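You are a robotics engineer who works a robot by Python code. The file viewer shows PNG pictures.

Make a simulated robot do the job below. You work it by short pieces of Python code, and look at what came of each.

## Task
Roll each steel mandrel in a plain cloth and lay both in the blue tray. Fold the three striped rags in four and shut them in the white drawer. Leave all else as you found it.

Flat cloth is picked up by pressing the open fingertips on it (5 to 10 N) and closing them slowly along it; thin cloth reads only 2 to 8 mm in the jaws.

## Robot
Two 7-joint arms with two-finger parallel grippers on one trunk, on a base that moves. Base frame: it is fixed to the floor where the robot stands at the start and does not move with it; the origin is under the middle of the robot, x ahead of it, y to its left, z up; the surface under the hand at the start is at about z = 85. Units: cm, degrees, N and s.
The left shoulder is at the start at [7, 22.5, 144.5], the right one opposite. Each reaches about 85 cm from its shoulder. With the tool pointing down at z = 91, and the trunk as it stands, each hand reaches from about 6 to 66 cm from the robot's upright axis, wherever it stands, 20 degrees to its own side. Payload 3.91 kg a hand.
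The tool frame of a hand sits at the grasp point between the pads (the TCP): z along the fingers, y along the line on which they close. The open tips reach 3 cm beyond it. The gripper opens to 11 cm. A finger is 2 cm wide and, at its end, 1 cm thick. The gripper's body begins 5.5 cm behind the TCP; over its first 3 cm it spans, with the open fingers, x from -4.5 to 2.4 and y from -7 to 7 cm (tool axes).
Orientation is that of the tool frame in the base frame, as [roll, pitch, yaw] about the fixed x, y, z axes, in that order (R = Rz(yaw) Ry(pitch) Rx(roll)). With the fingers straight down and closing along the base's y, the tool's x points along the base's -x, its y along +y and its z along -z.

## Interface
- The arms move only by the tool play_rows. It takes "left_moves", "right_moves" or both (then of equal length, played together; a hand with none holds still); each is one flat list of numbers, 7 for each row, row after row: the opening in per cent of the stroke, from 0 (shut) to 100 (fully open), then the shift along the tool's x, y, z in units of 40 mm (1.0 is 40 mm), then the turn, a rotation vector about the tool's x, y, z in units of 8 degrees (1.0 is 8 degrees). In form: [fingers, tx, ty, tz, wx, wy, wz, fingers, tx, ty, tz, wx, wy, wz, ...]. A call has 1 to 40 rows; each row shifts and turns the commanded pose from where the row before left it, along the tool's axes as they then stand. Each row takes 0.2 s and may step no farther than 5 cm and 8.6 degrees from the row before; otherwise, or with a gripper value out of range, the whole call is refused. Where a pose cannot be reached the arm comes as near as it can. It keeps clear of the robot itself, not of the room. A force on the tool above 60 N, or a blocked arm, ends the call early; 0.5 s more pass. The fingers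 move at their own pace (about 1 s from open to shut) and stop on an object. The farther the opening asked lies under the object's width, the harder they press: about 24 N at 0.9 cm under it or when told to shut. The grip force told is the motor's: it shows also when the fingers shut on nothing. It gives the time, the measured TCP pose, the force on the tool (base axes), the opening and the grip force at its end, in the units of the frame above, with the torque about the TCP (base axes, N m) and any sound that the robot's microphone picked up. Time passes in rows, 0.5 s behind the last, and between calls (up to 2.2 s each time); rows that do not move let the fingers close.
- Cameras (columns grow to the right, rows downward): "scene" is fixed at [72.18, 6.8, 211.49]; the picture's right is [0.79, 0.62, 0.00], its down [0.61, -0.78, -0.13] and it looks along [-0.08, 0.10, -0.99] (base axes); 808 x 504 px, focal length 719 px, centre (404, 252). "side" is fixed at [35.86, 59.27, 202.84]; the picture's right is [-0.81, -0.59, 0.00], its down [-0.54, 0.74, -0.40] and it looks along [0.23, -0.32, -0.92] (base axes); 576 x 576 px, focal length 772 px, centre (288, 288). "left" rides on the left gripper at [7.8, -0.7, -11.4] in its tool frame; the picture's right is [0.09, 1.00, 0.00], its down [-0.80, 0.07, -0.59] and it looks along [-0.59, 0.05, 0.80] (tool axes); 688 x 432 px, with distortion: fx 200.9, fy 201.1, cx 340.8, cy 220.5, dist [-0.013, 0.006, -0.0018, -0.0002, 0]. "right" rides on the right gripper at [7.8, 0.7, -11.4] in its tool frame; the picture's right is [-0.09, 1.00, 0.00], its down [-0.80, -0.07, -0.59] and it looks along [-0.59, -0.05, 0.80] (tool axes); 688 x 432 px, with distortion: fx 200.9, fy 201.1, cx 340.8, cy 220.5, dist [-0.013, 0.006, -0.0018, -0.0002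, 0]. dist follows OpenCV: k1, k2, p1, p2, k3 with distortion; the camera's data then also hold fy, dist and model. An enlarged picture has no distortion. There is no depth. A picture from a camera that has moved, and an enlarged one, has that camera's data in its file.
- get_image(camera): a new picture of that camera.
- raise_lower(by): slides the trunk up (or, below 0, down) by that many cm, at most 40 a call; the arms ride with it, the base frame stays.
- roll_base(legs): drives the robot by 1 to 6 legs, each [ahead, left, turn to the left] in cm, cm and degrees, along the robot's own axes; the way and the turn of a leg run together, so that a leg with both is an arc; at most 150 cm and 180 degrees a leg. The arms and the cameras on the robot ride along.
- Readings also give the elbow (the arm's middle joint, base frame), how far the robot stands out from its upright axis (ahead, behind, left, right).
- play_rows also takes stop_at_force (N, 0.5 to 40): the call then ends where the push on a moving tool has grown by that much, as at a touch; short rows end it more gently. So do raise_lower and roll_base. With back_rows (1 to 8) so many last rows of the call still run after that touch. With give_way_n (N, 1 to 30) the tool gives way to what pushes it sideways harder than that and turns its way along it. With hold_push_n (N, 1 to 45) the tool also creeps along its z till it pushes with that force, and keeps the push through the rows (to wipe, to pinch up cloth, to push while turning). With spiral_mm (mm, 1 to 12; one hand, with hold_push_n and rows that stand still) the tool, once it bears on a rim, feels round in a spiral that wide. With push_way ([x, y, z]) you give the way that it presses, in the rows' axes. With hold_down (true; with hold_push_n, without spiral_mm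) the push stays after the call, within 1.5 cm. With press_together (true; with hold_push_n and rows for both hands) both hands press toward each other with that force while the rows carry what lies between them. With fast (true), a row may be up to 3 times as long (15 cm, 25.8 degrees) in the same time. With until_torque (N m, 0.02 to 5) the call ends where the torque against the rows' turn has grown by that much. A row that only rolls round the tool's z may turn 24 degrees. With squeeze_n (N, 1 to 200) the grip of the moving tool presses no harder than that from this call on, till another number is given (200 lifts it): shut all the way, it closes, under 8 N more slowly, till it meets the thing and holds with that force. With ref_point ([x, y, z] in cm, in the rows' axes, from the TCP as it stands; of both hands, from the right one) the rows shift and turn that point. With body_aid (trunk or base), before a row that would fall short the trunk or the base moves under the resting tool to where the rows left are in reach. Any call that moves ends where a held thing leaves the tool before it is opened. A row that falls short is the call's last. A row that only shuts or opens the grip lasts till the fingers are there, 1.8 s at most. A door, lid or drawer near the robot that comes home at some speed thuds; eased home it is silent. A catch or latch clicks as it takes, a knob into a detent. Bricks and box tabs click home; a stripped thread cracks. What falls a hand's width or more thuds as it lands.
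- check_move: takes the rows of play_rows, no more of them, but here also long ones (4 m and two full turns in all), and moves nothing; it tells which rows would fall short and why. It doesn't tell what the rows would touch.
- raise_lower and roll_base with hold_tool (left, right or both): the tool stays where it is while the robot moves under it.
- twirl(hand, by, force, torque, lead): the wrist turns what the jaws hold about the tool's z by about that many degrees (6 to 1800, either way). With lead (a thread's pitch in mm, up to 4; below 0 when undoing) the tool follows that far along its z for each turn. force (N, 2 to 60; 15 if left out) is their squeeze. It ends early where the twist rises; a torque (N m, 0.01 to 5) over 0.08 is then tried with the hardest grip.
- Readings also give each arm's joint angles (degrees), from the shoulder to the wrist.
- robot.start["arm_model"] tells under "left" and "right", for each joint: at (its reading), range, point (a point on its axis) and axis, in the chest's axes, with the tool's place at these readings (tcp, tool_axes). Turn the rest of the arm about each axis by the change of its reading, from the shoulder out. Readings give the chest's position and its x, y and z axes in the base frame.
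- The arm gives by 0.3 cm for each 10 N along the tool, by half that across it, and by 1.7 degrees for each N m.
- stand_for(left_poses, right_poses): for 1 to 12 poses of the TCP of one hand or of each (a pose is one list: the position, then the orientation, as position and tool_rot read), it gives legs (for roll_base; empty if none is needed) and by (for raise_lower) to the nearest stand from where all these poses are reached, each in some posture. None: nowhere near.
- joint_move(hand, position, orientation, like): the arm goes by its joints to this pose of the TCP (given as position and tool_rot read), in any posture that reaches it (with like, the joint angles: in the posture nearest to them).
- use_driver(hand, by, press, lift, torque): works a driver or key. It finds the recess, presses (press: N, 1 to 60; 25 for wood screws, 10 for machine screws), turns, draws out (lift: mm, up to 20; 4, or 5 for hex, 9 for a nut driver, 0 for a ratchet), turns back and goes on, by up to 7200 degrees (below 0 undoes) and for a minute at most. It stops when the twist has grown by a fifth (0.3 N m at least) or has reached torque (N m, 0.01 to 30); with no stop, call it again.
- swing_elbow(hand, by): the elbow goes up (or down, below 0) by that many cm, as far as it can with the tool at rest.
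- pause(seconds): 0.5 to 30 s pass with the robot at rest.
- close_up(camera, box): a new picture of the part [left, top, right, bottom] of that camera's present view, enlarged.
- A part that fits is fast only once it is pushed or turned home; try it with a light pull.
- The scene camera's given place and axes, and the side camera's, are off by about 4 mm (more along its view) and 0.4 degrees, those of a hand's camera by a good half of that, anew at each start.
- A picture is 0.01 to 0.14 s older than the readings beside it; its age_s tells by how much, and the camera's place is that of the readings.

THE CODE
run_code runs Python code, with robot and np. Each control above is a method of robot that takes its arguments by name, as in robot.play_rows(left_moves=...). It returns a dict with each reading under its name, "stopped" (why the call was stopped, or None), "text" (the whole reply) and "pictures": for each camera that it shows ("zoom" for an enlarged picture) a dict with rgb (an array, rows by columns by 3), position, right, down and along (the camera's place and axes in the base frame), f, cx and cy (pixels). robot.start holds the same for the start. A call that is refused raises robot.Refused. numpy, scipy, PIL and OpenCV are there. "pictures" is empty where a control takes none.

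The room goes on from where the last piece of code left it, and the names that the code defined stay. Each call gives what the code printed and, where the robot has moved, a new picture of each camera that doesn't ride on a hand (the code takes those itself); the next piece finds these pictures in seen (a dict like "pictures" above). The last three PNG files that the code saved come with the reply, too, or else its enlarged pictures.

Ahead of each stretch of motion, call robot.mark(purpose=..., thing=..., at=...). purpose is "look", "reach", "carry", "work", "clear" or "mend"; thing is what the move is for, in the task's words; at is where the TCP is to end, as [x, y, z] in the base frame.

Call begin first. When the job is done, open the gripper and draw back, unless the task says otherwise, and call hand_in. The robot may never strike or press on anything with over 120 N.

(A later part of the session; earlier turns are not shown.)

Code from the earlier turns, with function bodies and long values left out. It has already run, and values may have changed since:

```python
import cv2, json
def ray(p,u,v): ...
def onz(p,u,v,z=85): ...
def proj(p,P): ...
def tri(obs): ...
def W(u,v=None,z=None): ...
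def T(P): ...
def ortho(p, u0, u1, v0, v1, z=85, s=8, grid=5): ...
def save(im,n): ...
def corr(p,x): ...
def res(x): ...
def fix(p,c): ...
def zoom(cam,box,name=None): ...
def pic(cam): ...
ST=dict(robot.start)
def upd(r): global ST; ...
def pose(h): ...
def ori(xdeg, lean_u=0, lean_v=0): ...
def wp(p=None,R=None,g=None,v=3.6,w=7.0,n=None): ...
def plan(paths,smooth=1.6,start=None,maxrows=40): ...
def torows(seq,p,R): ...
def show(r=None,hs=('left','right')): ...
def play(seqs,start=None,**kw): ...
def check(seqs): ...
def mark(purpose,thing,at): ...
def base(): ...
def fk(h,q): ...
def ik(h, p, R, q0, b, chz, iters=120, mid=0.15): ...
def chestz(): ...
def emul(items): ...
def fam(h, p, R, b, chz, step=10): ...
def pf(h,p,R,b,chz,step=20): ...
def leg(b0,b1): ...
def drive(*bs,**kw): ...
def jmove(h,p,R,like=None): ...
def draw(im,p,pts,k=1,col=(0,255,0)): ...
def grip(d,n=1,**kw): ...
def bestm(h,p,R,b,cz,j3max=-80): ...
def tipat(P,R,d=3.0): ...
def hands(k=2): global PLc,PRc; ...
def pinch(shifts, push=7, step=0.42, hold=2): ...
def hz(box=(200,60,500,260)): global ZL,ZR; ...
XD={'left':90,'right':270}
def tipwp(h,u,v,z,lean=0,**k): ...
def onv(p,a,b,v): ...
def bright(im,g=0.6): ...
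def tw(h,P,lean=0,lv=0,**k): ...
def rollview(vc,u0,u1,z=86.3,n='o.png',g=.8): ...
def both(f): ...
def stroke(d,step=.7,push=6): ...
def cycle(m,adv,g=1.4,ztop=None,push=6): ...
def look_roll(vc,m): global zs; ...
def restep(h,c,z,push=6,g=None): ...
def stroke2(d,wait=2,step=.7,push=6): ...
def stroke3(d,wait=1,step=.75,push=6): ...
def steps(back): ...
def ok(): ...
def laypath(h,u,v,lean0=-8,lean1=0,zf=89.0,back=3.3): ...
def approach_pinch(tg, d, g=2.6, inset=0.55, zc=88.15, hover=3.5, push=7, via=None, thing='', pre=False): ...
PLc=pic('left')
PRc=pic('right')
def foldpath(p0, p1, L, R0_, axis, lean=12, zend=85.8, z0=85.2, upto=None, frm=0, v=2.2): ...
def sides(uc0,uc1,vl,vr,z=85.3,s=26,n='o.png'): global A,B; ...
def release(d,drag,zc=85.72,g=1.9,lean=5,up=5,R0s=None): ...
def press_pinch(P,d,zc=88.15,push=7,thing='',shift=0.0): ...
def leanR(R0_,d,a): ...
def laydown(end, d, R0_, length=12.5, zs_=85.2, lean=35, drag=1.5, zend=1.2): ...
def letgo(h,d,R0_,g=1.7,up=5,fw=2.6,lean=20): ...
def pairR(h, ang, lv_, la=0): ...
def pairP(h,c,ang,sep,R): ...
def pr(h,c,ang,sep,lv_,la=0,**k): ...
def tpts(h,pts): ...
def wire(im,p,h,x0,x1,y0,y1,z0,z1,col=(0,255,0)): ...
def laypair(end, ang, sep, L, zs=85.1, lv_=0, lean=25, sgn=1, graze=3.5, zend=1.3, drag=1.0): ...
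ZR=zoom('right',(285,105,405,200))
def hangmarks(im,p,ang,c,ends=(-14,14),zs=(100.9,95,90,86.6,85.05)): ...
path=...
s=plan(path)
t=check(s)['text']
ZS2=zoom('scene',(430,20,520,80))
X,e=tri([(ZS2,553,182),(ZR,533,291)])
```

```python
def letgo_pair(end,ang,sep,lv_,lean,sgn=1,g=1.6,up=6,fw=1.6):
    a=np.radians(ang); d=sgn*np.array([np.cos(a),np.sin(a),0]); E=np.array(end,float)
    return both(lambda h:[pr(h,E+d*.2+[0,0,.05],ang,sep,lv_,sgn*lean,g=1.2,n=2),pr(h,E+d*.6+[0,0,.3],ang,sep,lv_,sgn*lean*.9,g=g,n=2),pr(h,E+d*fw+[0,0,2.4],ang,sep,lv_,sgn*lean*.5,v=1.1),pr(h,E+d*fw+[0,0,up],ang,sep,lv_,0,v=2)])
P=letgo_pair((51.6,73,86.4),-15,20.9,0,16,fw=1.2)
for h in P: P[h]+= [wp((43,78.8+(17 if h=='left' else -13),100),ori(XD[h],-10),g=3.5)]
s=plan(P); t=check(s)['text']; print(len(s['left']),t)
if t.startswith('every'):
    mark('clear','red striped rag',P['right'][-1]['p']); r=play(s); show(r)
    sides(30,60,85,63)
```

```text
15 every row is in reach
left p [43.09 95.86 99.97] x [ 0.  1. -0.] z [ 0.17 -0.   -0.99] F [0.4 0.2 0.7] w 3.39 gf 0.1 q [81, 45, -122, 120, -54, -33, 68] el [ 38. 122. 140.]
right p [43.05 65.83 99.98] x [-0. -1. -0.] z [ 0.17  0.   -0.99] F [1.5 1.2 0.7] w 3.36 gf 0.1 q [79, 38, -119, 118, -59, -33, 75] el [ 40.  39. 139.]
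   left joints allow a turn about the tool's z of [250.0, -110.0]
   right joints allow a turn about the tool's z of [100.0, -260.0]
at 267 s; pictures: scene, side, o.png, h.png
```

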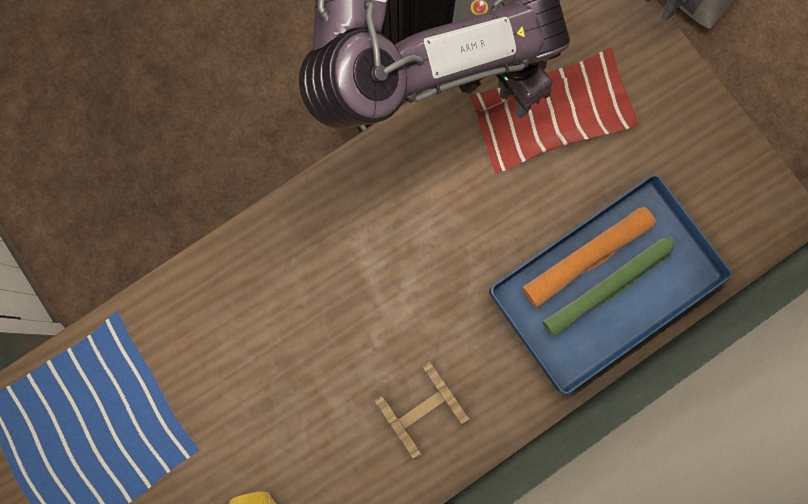

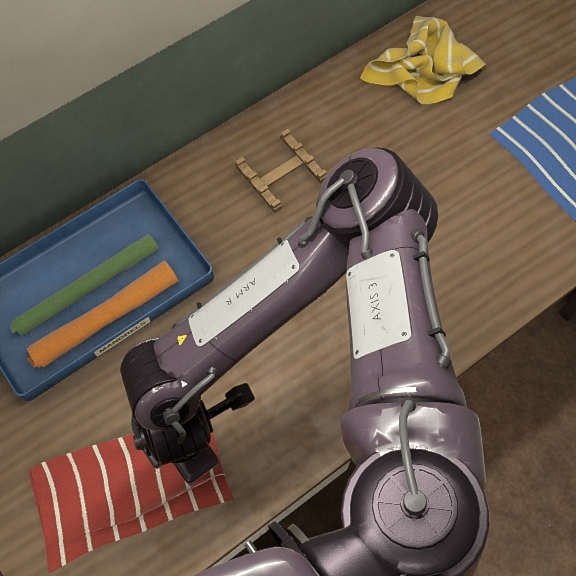

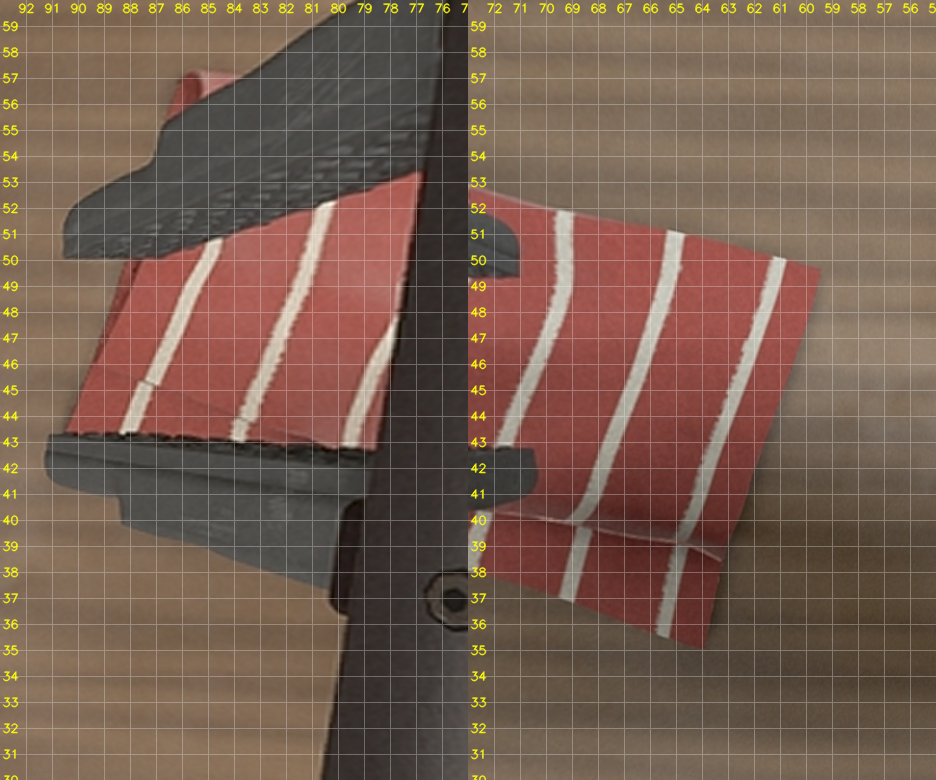

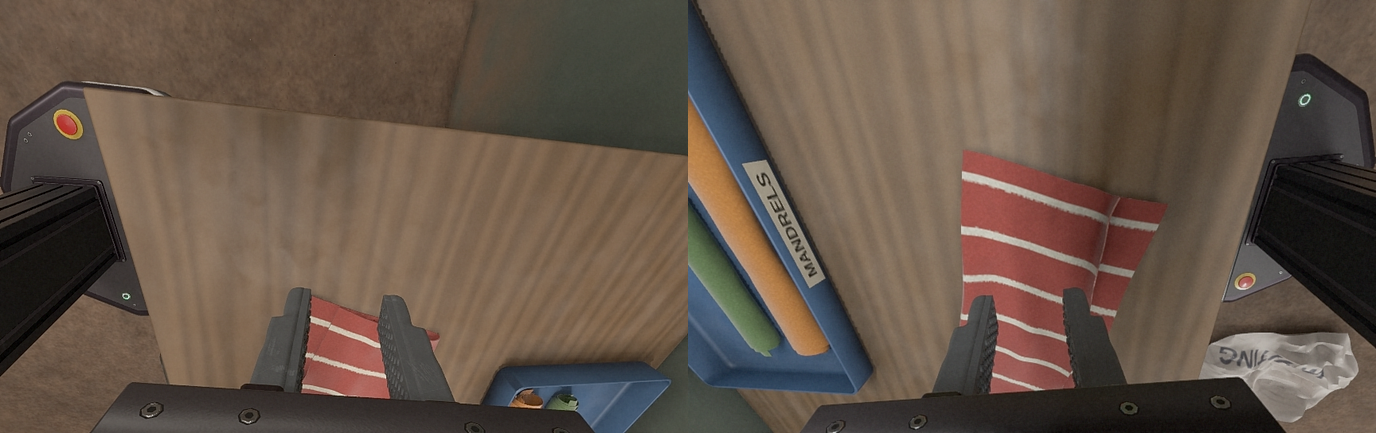

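```python
def emul_pair(seq,b,chz):
    it={h:[(w['p'],w['R'],b,chz) for w in (pr(h,*a) for a in seq)] for h in ('left','right')}
    return emul(it)
for b in ((-4,72,0),(-4,72,8),(0,72,0),(-2,68,8)):
  for chz in (144.5,134.5):
    seq=[((b[0]+38,b[1],100),b[2],21,0),((44,74,100),45,12,9),((46.2,75,92),75,7.8,9),((46.2,75,85.2),75,7.8,9),((46.2,75,101),75,7.8,9),((35,74,101),30,7.8,9),((26,72,101),0,7.8,9),((26,72,89),0,7.8,9),((12,72,76),0,7.8,9,-25)]
    print(b,chz,emul_pair(seq,b,chz)[:200])
    print('   pull',emul({'right':[(p,R,b,chz) for p,R in (((20,71.5,90),ori(270,-35)),((26,71.5,76.1),ori(270,-45)),((14,71.5,76.1),ori(270,-25)),((3,71.5,76.1),ori(270,-5)))]})[:200])
```

```text
(-4, 72, 0) 144.5 left hand would fall short: row 5 (row 5: the arm would meet the other arm; short by 8.9 cm and 0.0 degrees; another posture of the arm reaches the last pose; with body_aid the robot looks for a place
   pull every row is in reach
(-4, 72, 0) 134.5 left hand would fall short: row 9 (row 9: joint 3 at its end (1 is at the shoulder); short by 0.7 cm and 1.0 degrees; another posture of the arm reaches the last pose; with body_aid the robot looks fo
   pull right hand would fall short: row 1, 2 (row 1: the arm would meet the robot's body; short by 3.8 cm and 6.0 degrees; another posture of the arm reaches the last pose; with body_aid the robot looks for 
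(-4, 72, 8) 144.5 every row is in reach
   pull every row is in reach
(-4, 72, 8) 134.5 left hand would fall short: row 9 (row 9: joint 3 at its end (1 is at the shoulder); short by 0.6 cm and 1.0 degrees; another posture of the arm reaches the last pose; with body_aid the robot looks fo
   pull right hand would fall short: row 1, 2 (row 1: the arm would meet the robot's body; short by 3.6 cm and 7.0 degrees; another posture of the arm reaches the last pose; with body_aid the robot looks for 
(0, 72, 0) 144.5 right hand would fall short: row 4 (row 4: the arm would meet the robot's body; short by 2.0 cm and 0.0 degrees; another posture of the arm reaches the last pose; with body_aid the robot looks for a p
   pull every row is in reach
(0, 72, 0) 134.5 left hand would fall short: row 9 (row 9: joint 3 at its end (1 is at the shoulder); short by 0.7 cm and 1.0 degrees; another posture of the arm reaches the last pose; with body_aid the robot looks fo
   pull right hand would fall short: row 1, 2, 3 (row 1: the arm would meet the robot's body; short by 6.8 cm and 9.0 degrees; another posture of the arm reaches the last pose; with body_aid the robot looks f
(-2, 68, 8) 144.5 right hand would fall short: row 4 (row 4: joint 3 at its end (1 is at the shoulder); short by 0.6 cm and 0.0 degrees; another posture of the arm reaches the last pose; with body_aid the robot looks f
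   pull every row is in reach
(-2, 68, 8) 134.5 every row is in reach
   pull right hand would fall short: row 1, 2, 3 (row 1: the arm would meet the robot's body; short by 5.9 cm and 9.0 degrees; another posture of the arm reaches the last pose; with body_aid the robot looks f
at 267 s; pictures: scene, side
```

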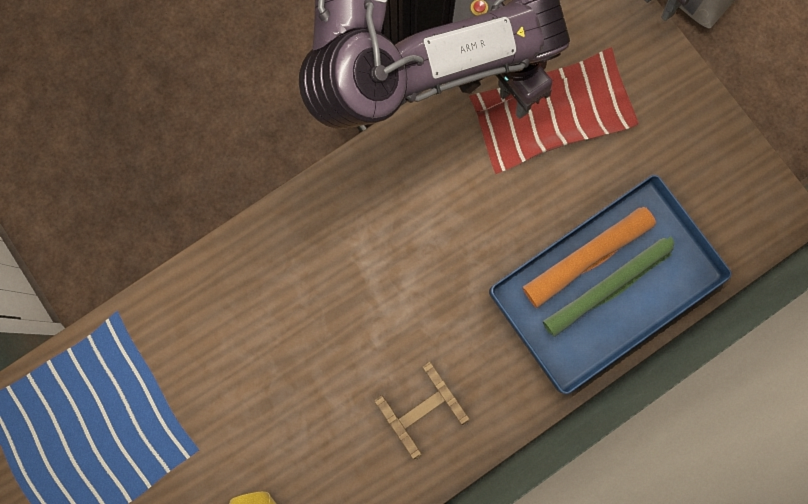

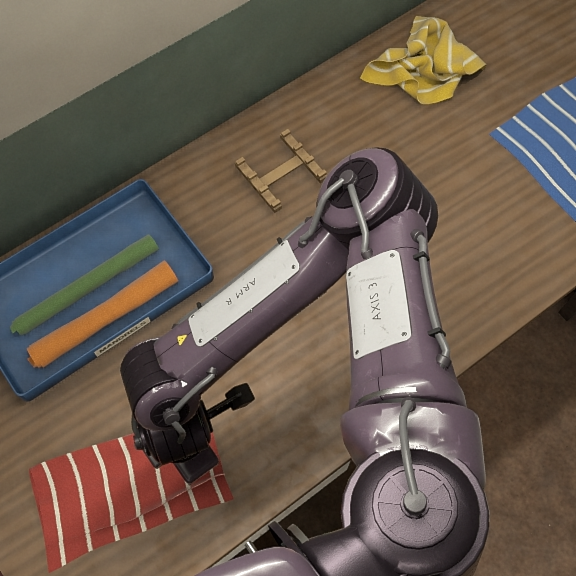

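```python
hands(1)
save(bright(np.hstack([ortho(PLc,-90,50,-10,170,z=0,s=4,grid=20),ortho(PRc,-90,50,-10,170,z=0,s=4,grid=20)]),.7),'o.png')
```

```text
at 267 s; pictures: l.png, r.png, o.png
```

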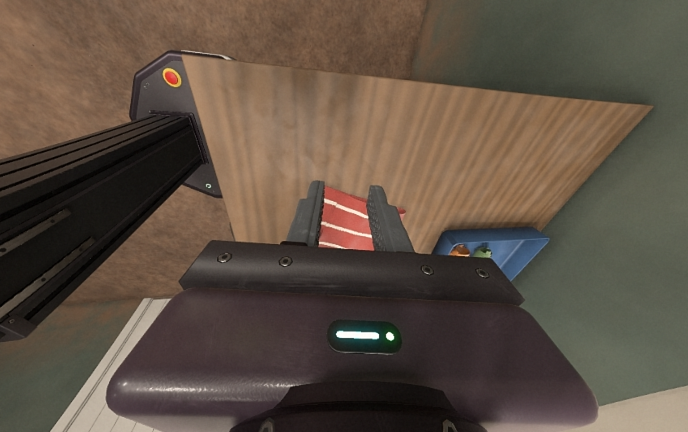

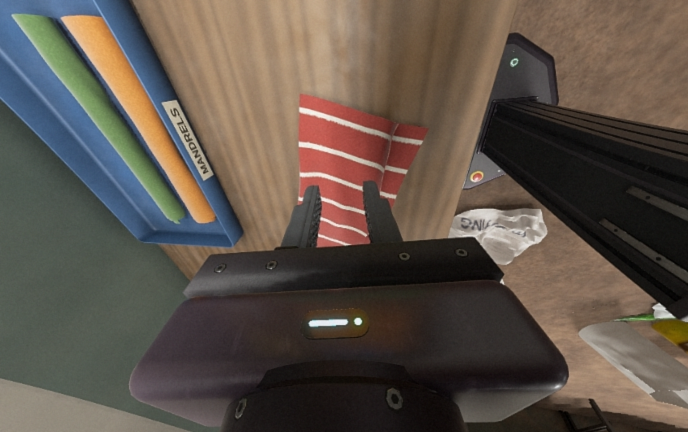

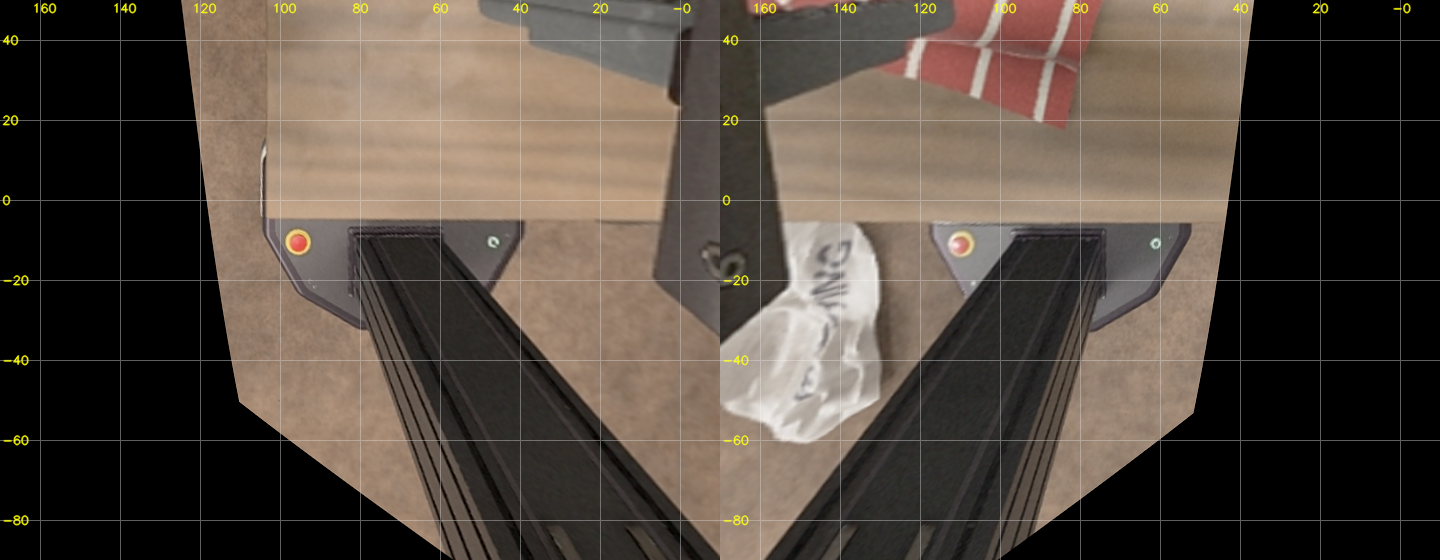

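```python
HND=np.array([26.05,71.5,76.1]); Rh=ori(270,-48)
mark('reach','white drawer',HND)
drive((-4,72,9)); show()
zh=Rh.as_matrix()[:,2]
s=plan({'right':[wp((23.5,66,92),ori(270,-28),g=4),wp(HND-zh*7,Rh,g=4)]}); t=check(s)['text']; print(t,len(s['right']))
if t.startswith('every'):
    r=play(s); show(r); hands(2)
```

```text
base [-4.22 72.6   8.9 ] stands out [40.0, 26.0, 50.0, 47.0] None
left p [ 27.08  94.   100.08] x [-0.15  0.99 -0.  ] z [ 0.17  0.02 -0.99] F [ 0.5 -0.2 -0.2] w 3.39 gf 0.1 q [81, 45, -122, 120, -54, -33, 68] el [ 18. 119. 140.]
right p [ 31.63  64.25 100.01] x [ 0.15 -0.99 -0.  ] z [ 0.16  0.03 -0.99] F [1.5 0.2 0.1] w 3.36 gf 0.1 q [79, 38, -119, 118, -59, -33, 75] el [ 33.  38. 139.]
every row is in reach 9
left p [ 27.24  94.13 100.01] x [-0.15  0.99 -0.  ] z [ 0.17  0.02 -0.99] F [-0.4  0.2  0.7] w 3.39 gf 0.1 q [81, 45, -122, 120, -54, -33, 68] el [ 18. 119. 140.]
right p [20.97 71.63 80.89] x [ 0. -1.  0.] z [ 0.74  0.   -0.67] F [0.3 1.4 1.7] w 3.97 gf 0.0 q [40, -4, -143, 73, -32, -84, 91] el [ 24.  57. 121.]
   right joints allow a turn about the tool's z of [250.0, -290.0]
at 271 s; pictures: scene, side, l.png, r.png
```

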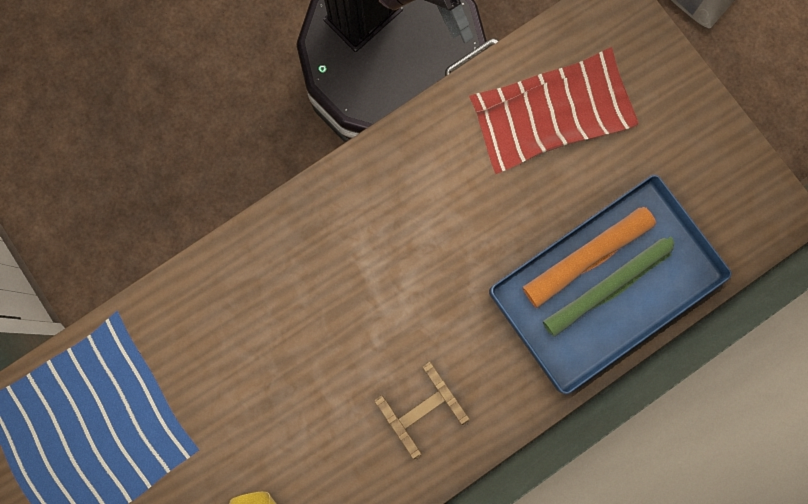

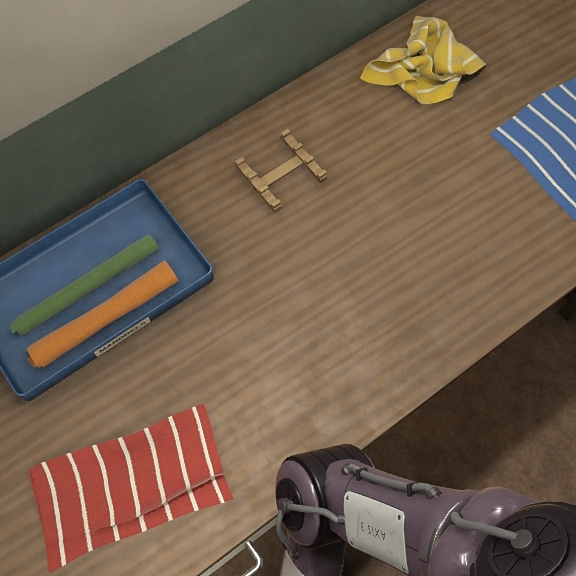

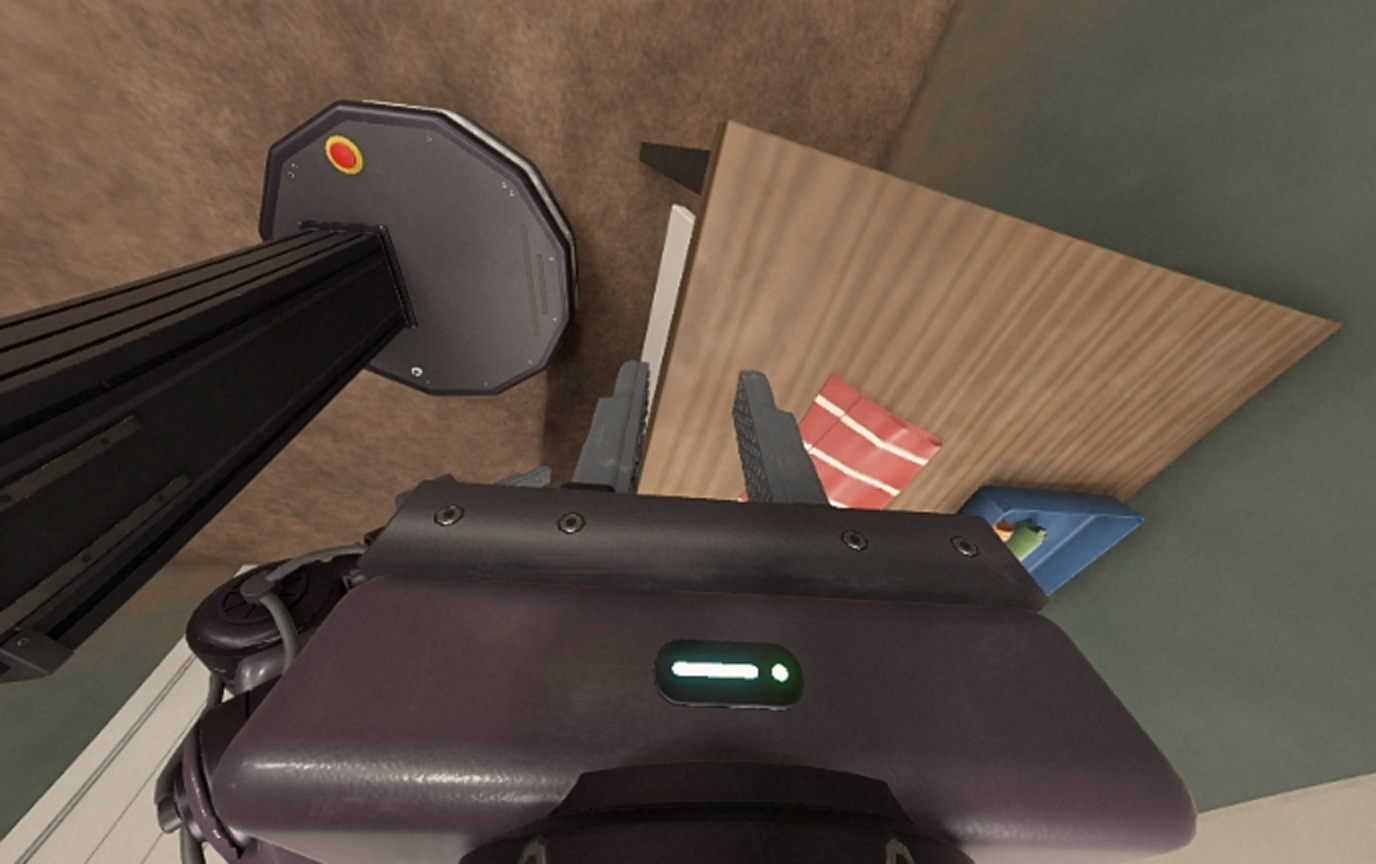

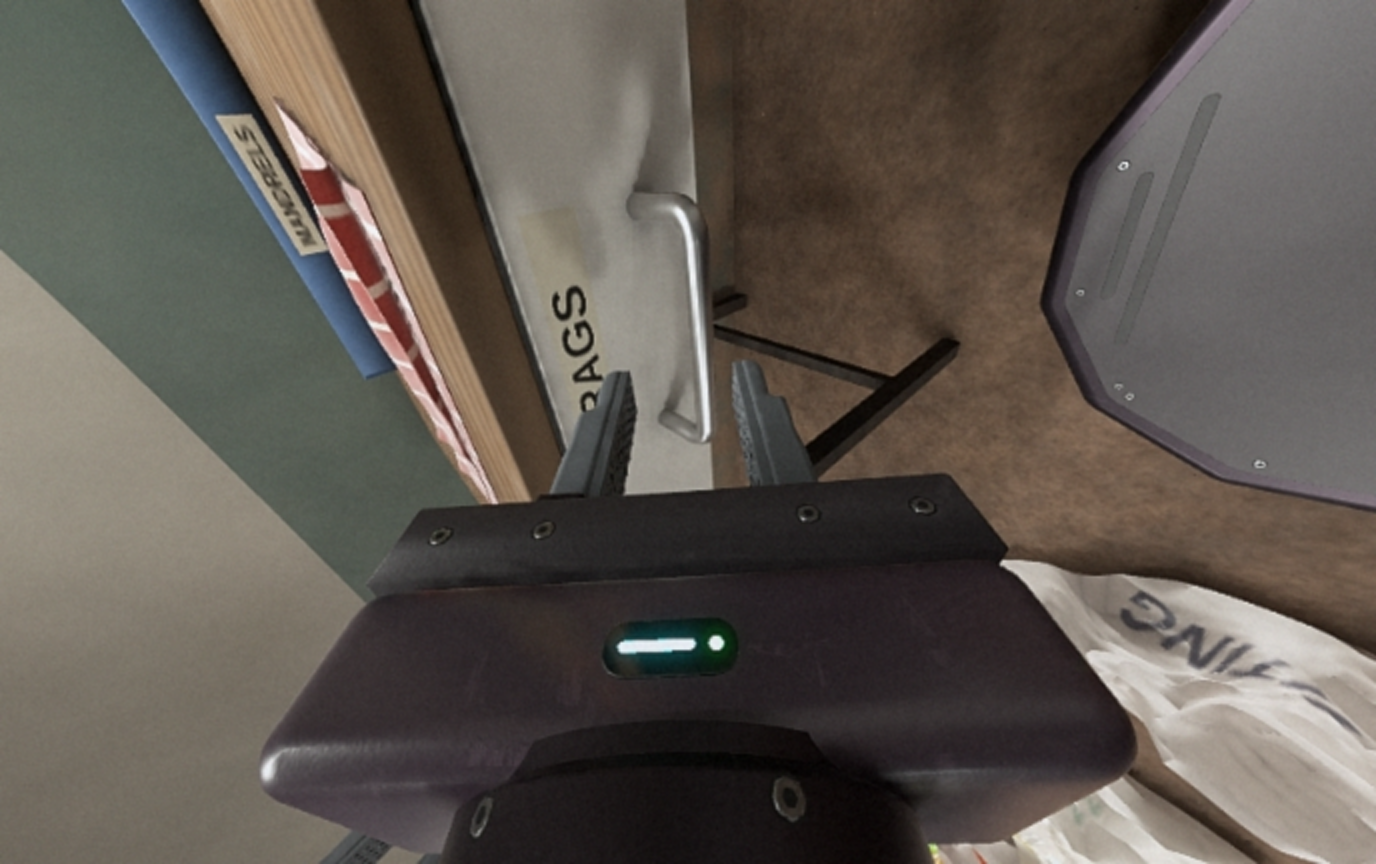

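```python
for o in ([(PRc,345,106),(ZR,477,30)],[(PRc,351.3,216.3),(ZR,533,291),(ZS2,553,182)]):
    X,e=tri(o); print(T(X).round(2),np.round(e,2))
print(T(onz(PRc,317,102,76.1)).round(2),T(onz(PRc,333,208,76.1)).round(2))
def onu(p,a,b,u):
    o=T(p['position']); d=T(ray(p,a,b)); return o+d*(u-o[0])/d[0]
for px in ((344,20),(356,235),(210,10),(283,225)): print(px,onu(PRc,*px,29.8).round(2))
im=cv2.resize(PRc['rgb'],None,fx=2,fy=2); save(draw(im,PRc,[HND,HND+[0,5,0],HND-[0,5,0]],2),'r.png')
```

```text
[25.91 66.14 75.27] [0.18 0.18]
[26.1  77.39 75.27] [0.11 0.18 0.1 ]
[28.58 65.61 76.1 ] [28.28 76.6  76.1 ]
(344, 20) [29.8  60.03 71.11]
(356, 235) [29.8  84.9  71.14]
(210, 10) [29.8  60.01 82.16]
(283, 225) [29.8  76.51 82.  ]
at 271 s; pictures: r.png
```

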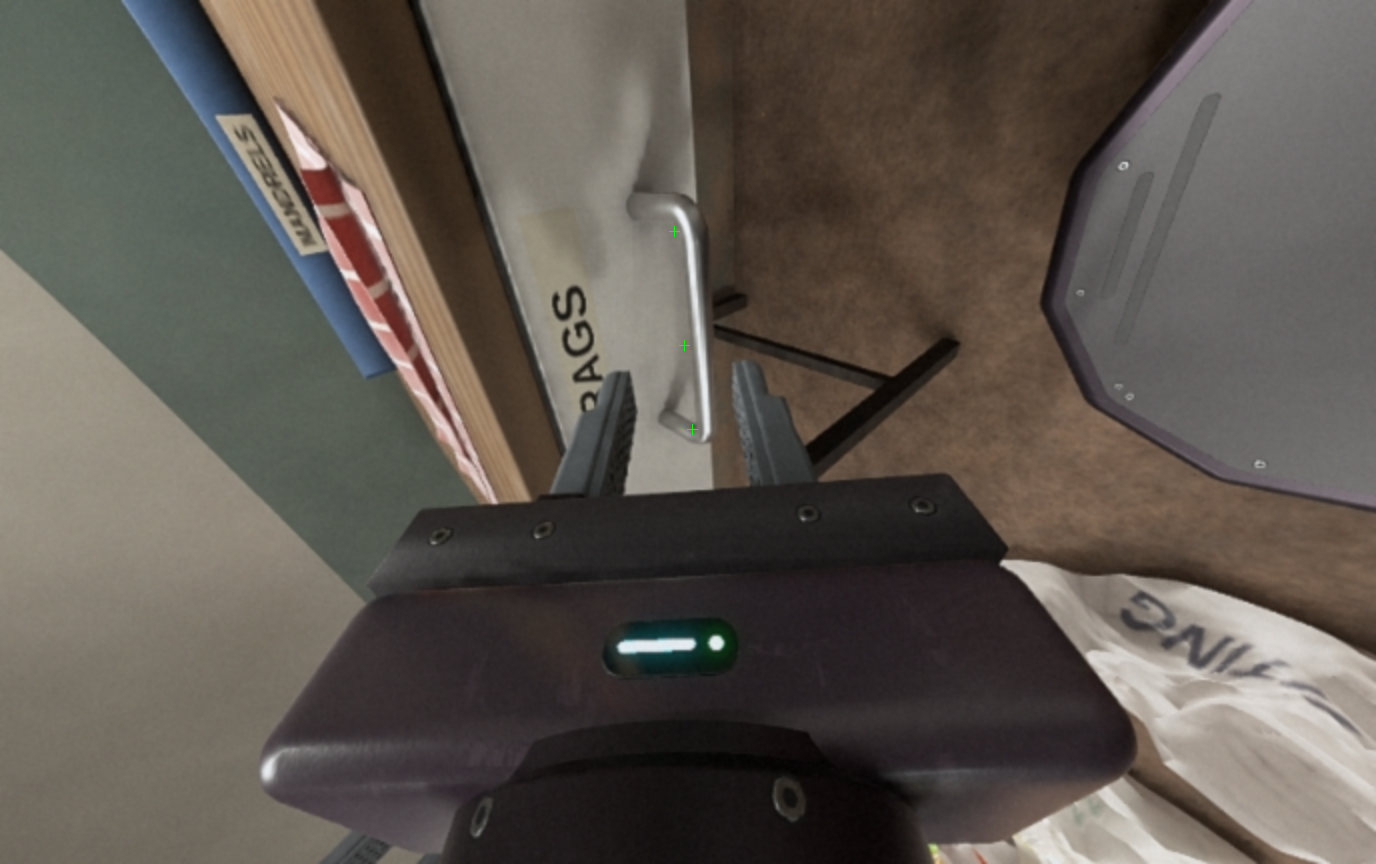

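```python
HND=np.array([25.95,71.6,75.25])
def hw(u,lean,back=1.0,**k):
    R=ori(270,lean); return wp(np.array([u,HND[1],HND[2]])-back*R.as_matrix()[:,2],R,**k)
for ue,le in ((4,-10),(2,-5),(0,0),(-2,5),(-2,0),(-4,8)):
    s=plan({'right':[hw(HND[0],-40,4),hw(HND[0],-40),hw(ue,le)]}); print(ue,le,check(s)['text'][:200])
```

```text
4 -10 every row is in reach
2 -5 every row is in reach
0 0 every row is in reach
-2 5 every row is in reach
-2 0 every row is in reach
-4 8 every row is in reach
at 271 s; pictures: scene, side
```

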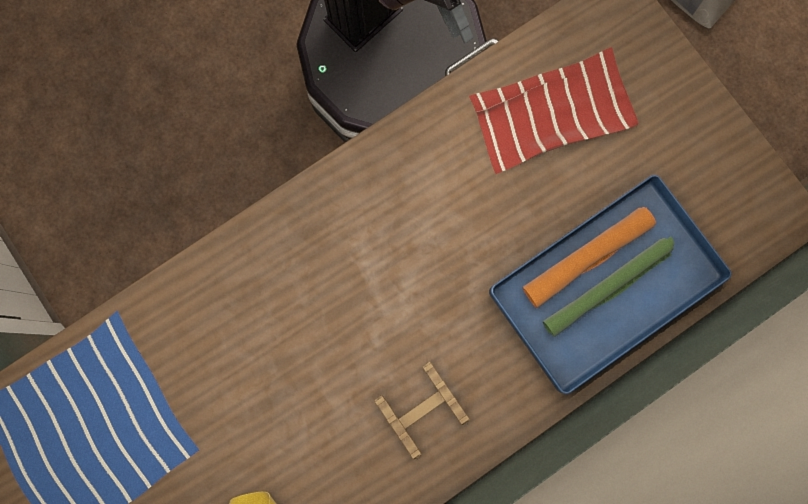

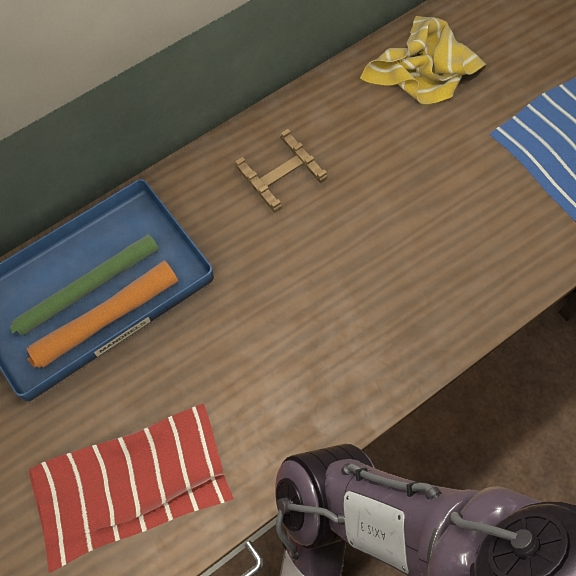

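```python
mark('reach','white drawer',hw(HND[0],-40)['p'])
r=play(plan({'right':[hw(HND[0],-42,4,g=2.8,v=2),hw(HND[0],-40,g=2.7,v=1.3)]})); show(r,['right'])
r=grip({'right':0}); show(r,['right'])
if 0.6<ST['right_gripper_width']<1.4:
    mark('work','white drawer',hw(0,0)['p'])
    r=play(plan({'right':[hw(HND[0]-2.5,-38,v=.5)]},smooth=.5),stop_at_force=40); show(r,['right']); print(r['text'][-400:])
```

```text
right p [25.32 71.42 75.95] x [-0.01 -1.   -0.  ] z [ 0.65 -0.   -0.76] F [-0.7  1.   0. ] w 2.78 gf 0.1 q [42, -5, -147, 63, -24, -65, 86] el [ 24.  58. 121.]
   right joints allow a turn about the tool's z of [240.0, -250.0]
right p [25.29 71.42 75.97] x [-0. -1.  0.] z [ 0.64 -0.   -0.76] F [-2.2  1.7  0.4] w 1.19 gf 23.8 q [42, -5, -147, 63, -24, -65, 85] el [ 24.  57. 121.]
   left_mean force [-0.26, 0.16, 1.48]
   right_mean force [-0.88, 1.83, 0.18]
   right joints allow a turn about the tool's z of [240.0, -250.0]
right p [23.9  71.43 76.  ] x [-0.   -1.    0.01] z [ 0.62 -0.01 -0.78] F [15.2 -1.   0.9] w 1.19 gf 23.9 q [41, -3, -144, 65, -21, -67, 80] el [ 24.  56. 121.]
   right joints allow a turn about the tool's z of [240.0, -260.0]
s: [40.7, -2.6, -144.5, 64.9, -20.8, -66.6, 80.3]
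right_elbow: [39.7, 46.7, 120.8]
right joints allow a turn about the tool's z of: [240.0, -260.0]
trunk travel left (down, up): [-94.1, -0.1]
robot x, y, heading: [17.58, 70.56, -8.4]
stands out: [40.0, 26.0, 50.0, 29.0]
chest position: [18.38, 70.16, 144.52]
chest axes: [[0.9889, -0.1482, -0.0051], [0.1482, 0.989, -0.0004], [0.0051, -0.0004, 1.0]]
at 276 s; pictures: scene, side
```

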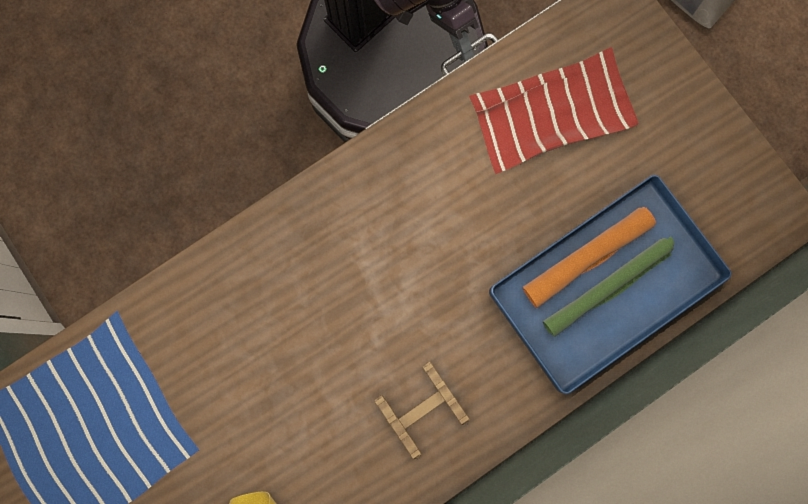

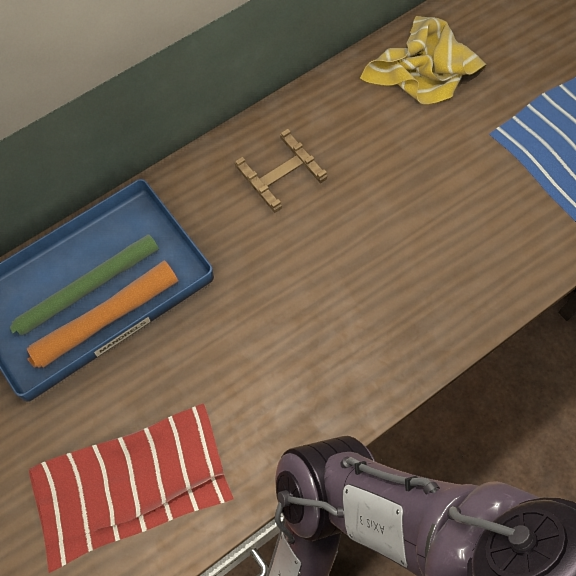

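```python
s=plan({'right':[hw(18,-28,v=1.2),hw(6,-10,v=1.7)]}); print(check(s)['text'])
r=play(s); show(r,['right']); print(r.get('sound'), r['text'][:300])
PRc=pic('right'); save(cv2.resize(bright(PRc['rgb'],.8),None,fx=2,fy=2),'r.png')
PLc=pic('left'); save(cv2.resize(bright(PLc['rgb'],.8),None,fx=2,fy=2),'l.png')
```

```text
every row is in reach
right p [ 5.69 71.5  76.49] x [ 0. -1.  0.] z [ 0.18 -0.   -0.98] F [12.8 -4.7  1.9] w 1.19 gf 24.0 q [32, 4, -133, 78, -26, -58, 75] el [ 21.  52. 118.]
   right joints allow a turn about the tool's z of [230.0, -270.0]
None time_s: 279.1
left_position: [54.01, 81.72, 100.0]
left_tool_rot: [170.3, 0.1, 81.3]
left_ft_force: [-1.4, 0.0, 2.2]
left_moment: [-0.01, 0.01, 0.19]
left_gripper_width: 3.39
left_finger_force: 0.0
left_joint angles: [81.1, 45.3, -121.9, 120.4, -54.5, -33.2, 68.0]
left_elbow: [52.5, 108.1, 140.1]
ri
at 279 s; pictures: scene, side, r.png, l.png
```

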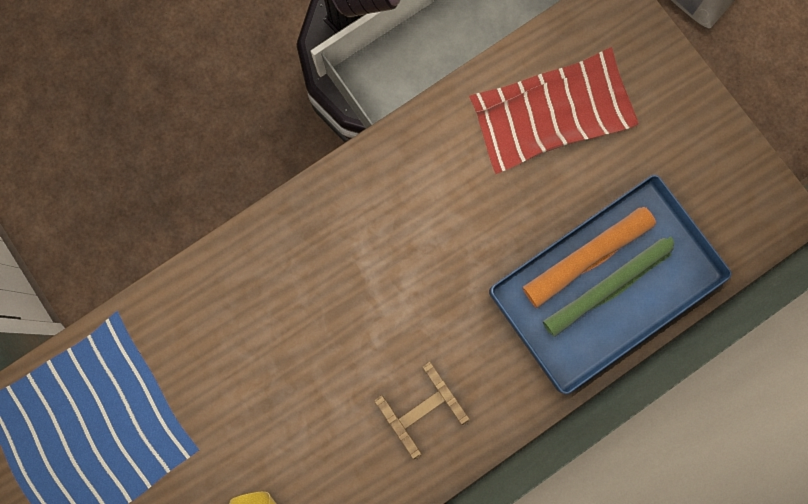

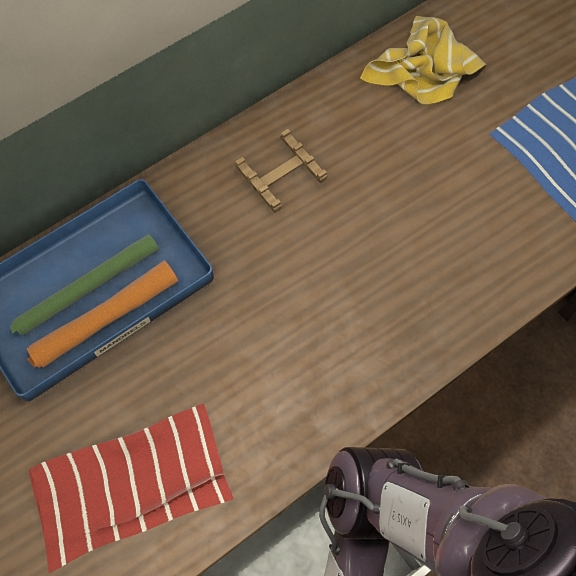

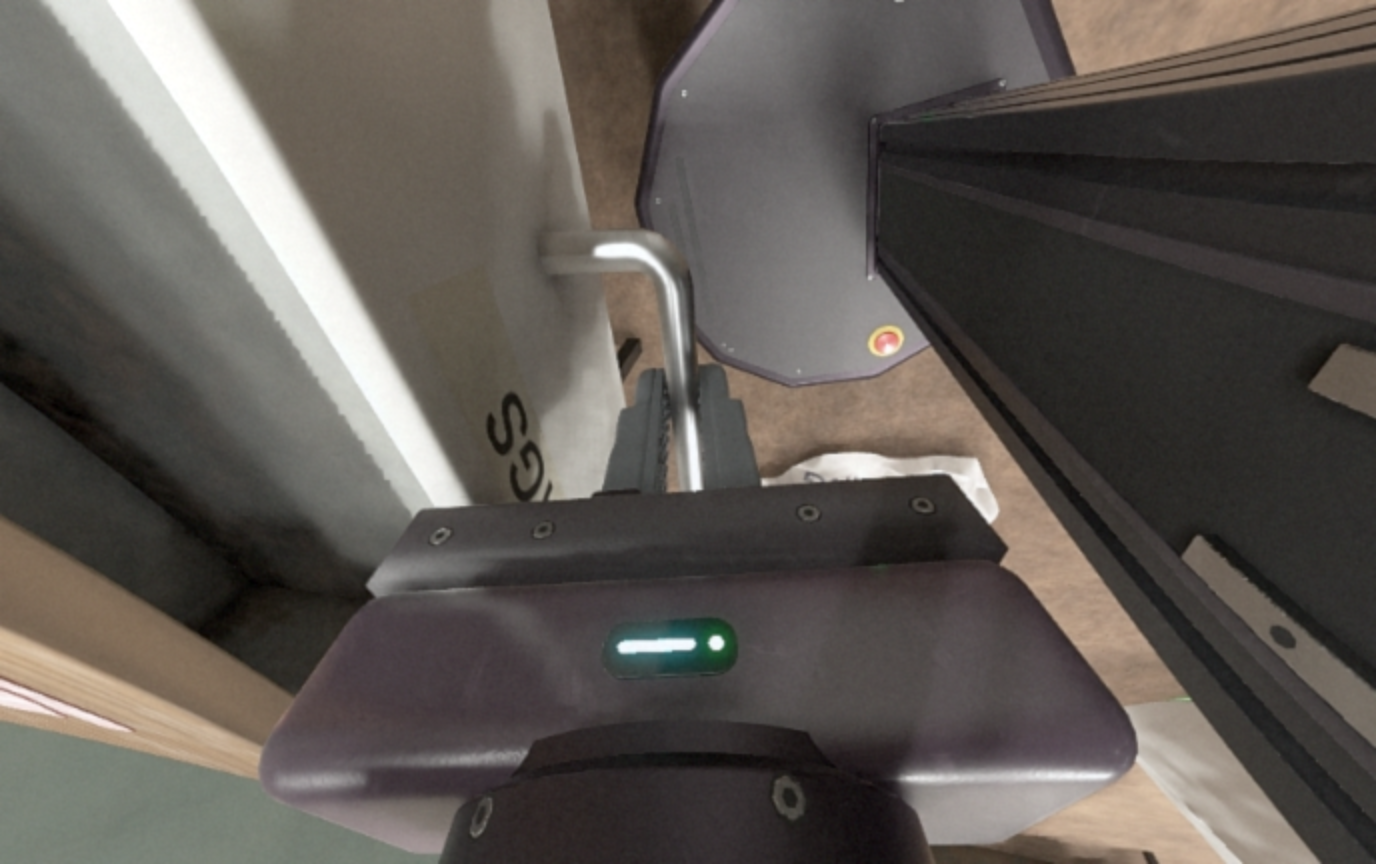

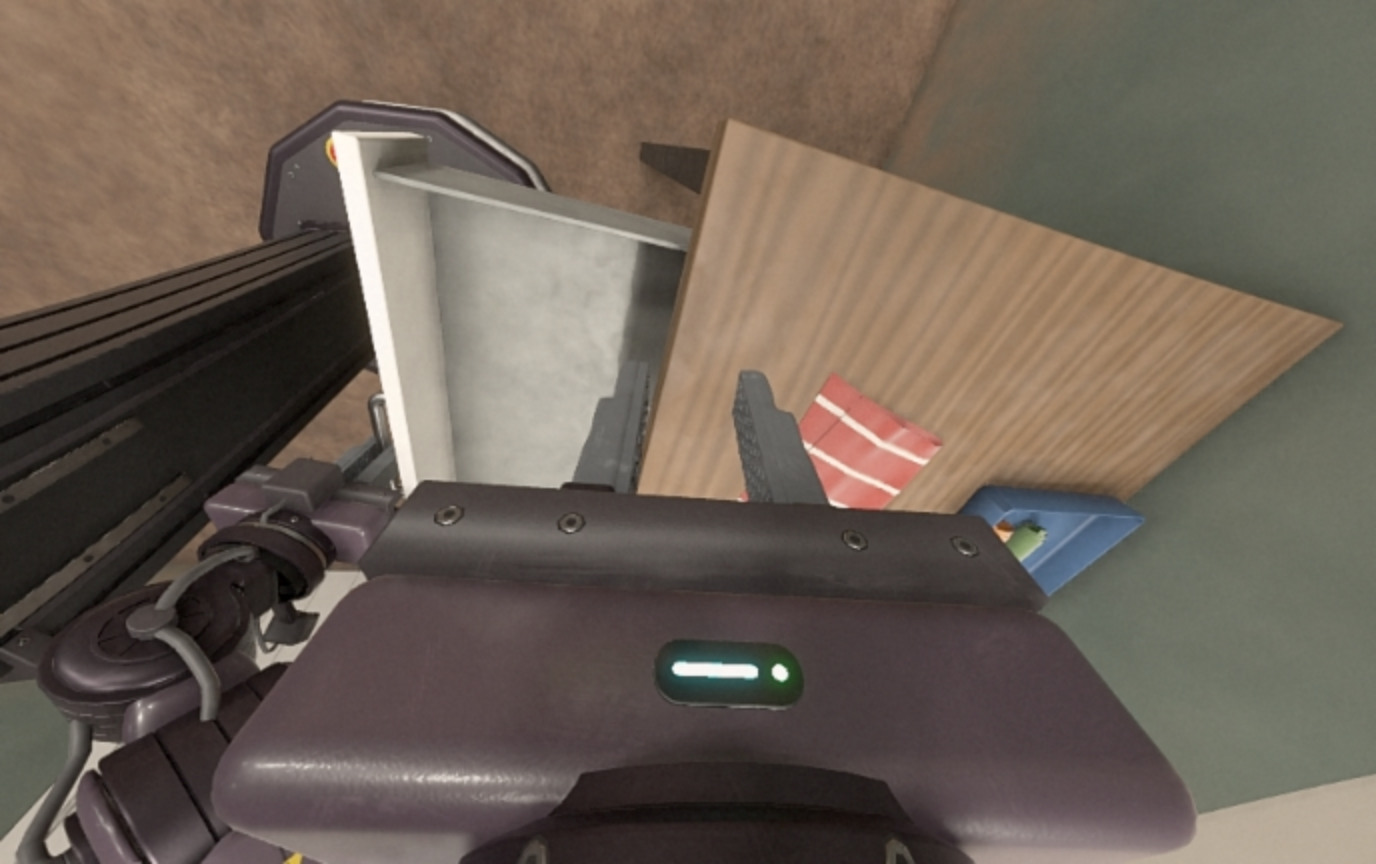

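```python
ZD=zoom('scene',(295,0,455,135)); ZDL=zoom('left',(150,50,370,250))
save(ZD['rgb'],'z.png'); save(ZDL['rgb'],'z2.png')
for px in ((167.5,66),(176,68)): print('front top',T(onz(PLc,*px,82)).round(2))
print('column foot', [T(onz(PRc,*px,z)).round(1) for z in (22,28) for px in ((440,62),(437,132))])
```

```text
front top [10.22 98.05 82.  ]
front top [10.97 98.07 82.  ]
column foot [array([-9.8, 63.4, 22. ]), array([-12. ,  79.6,  22. ]), array([-8.6, 63.4, 28. ]), array([-10.7,  78.1,  28. ])]
at 279 s; pictures: z.png, z2.png
```

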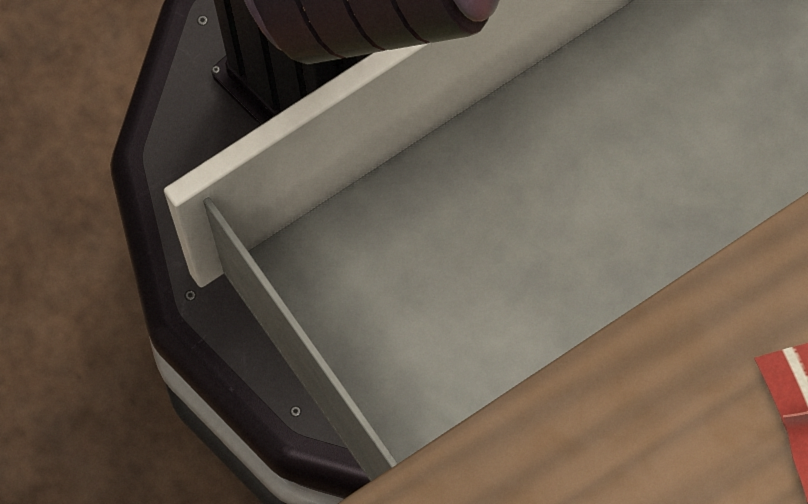

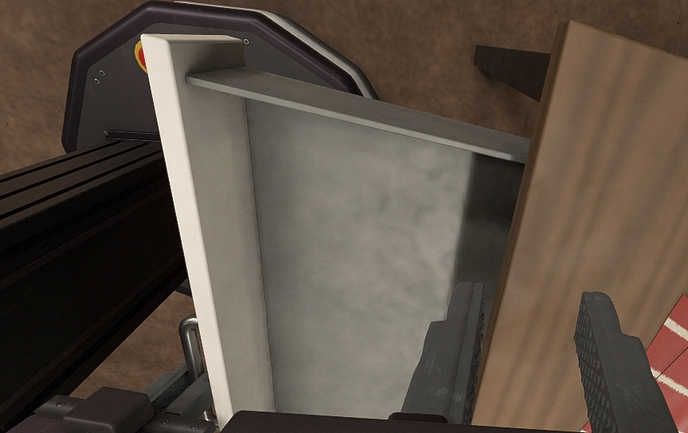

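```python
for n,px in (('top outer',(165,190)),('top inner',(177,205))): print(n,T(onz(ZD,*px,82)).round(2))
for n,px in (('top outer',(141,35)),('top inner',(167,38))): print(n,T(onz(ZDL,*px,82)).round(2))
for U in (11.2,11.6):
    print(U,'scene: wall top',onu(ZD,210,200,U).round(2),'floor',onu(ZD,252,248,U).round(2),onu(ZD,628,2,U).round(2),'panel bottom',onu(ZD,202,287,U).round(2))
    print(U,'left: wall top',onu(ZDL,187,80,U).round(2),'floor',onu(ZDL,246,98,U).round(2),onu(ZDL,268,400,U).round(2),'panel bottom',onu(ZDL,244,39,U).round(2))
for z in (71.5,72,72.5,73): print(z,T(onz(ZD,440,128,z)).round(2),T(onz(ZD,628,2,z)).round(2),T(onz(ZDL,268,400,z)).round(2),T(onz(ZDL,255,200,z)).round(2))
print(T(onz(ZD,395,464,80.3)).round(2),T(onz(ZDL,524,163,80.3)).round(2))
```

```text
top outer [ 9.96 45.47 82.  ]
top inner [10.97 45.52 82.  ]
top outer [10.09 98.02 82.  ]
top inner [11.17 98.17 82.  ]
11.2 scene: wall top [11.2  47.22 80.83] floor [11.2  48.82 72.41] [11.2  73.75 72.47] panel bottom [11.2  45.45 71.66]
11.2 left: wall top [11.2  96.34 80.65] floor [11.2  94.62 71.56] [11.2  68.01 74.01] panel bottom [11.2  98.09 70.77]
11.6 scene: wall top [11.6  47.08 81.77] floor [11.6  48.67 73.41] [11.6  73.42 73.47] panel bottom [11.6  45.32 72.66]
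11.6 left: wall top [11.6  96.5  81.66] floor [11.6  94.84 72.88] [11.6  69.12 75.25] panel bottom [11.6  98.19 72.11]
71.5 [10.97 61.33 71.5 ] [10.81 74.07 71.5 ] [10.39 65.74 71.5 ] [11.1  87.34 71.5 ]
72 [11.17 61.21 72.  ] [11.01 73.9  72.  ] [10.55 66.19 72.  ] [11.25 87.51 72.  ]
72.5 [11.37 61.09 72.5 ] [11.21 73.74 72.5 ] [10.71 66.64 72.5 ] [11.4  87.69 72.5 ]
73 [11.57 60.97 73.  ] [11.41 73.57 73.  ] [10.87 67.09 73.  ] [11.55 87.87 73.  ]
[28.   47.21 80.3 ] [30.13 96.08 80.3 ]
at 279 s; pictures: none, as the robot has not moved
```

```python
p,R=pose('right')
r=play(plan({'right':[wp(p+[-5.3,0,0],R,v=.5)]},smooth=.5),stop_at_force=15); show(r,['right'])
p,R=pose('right'); z=R.as_matrix()[:,2]
mark('clear','white drawer',(14,62,97))
s=plan({'right':[wp(p,R,g=2.4,n=2),wp(p-z*.3,R,g=2.6,n=1),wp(p+[0,0,5],ori(270,-5),v=2),wp(p+[2.5,-1,13],ori(270,0),g=3.2),wp((16,62,99),ori(270,0),g=3.6)]})
t=check(s)['text']; print(t)
if t.startswith('every'):
    r=play(s); show(r)
    ZD=zoom('scene',(280,0,480,135)); save(ZD['rgb'],'z.png')
    ZS=zoom('scene',(450,35,660,185)); ZT=zoom('side',(15,376,245,576))
    save(np.hstack([ortho(ZS,31,61,55,95,z=85.4,s=20,grid=2),ortho(ZT,31,61,55,95,z=85.4,s=20,grid=2)]),'o.png')
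```

```text
right p [ 0.42 71.51 76.49] x [ 0. -1.  0.] z [ 0.18 -0.   -0.98] F [14.7 -3.6  1.6] w 1.19 gf 23.9 q [26, 2, -136, 76, -24, -62, 77] el [ 18.  54. 117.]
   right joints allow a turn about the tool's z of [20.0, -220.0]
every row is in reach
left p [ 27.24  94.06 100.21] x [-0.15  0.99 -0.  ] z [ 0.17  0.02 -0.99] F [0.2 0.3 0.3] w 3.39 gf 0.0 q [81, 45, -122, 120, -55, -33, 68] el [ 18. 119. 140.]
right p [15.65 61.97 98.65] x [-0.   -1.   -0.01] z [-0.02  0.01 -1.  ] F [0.5 0.9 1.9] w 3.57 gf 0.0 q [47, 45, -102, 129, -74, -48, 88] el [ 26.  34. 129.]
   right joints allow a turn about the tool's z of [90.0, -280.0]
at 287 s; pictures: scene, side, z.png, o.png
```

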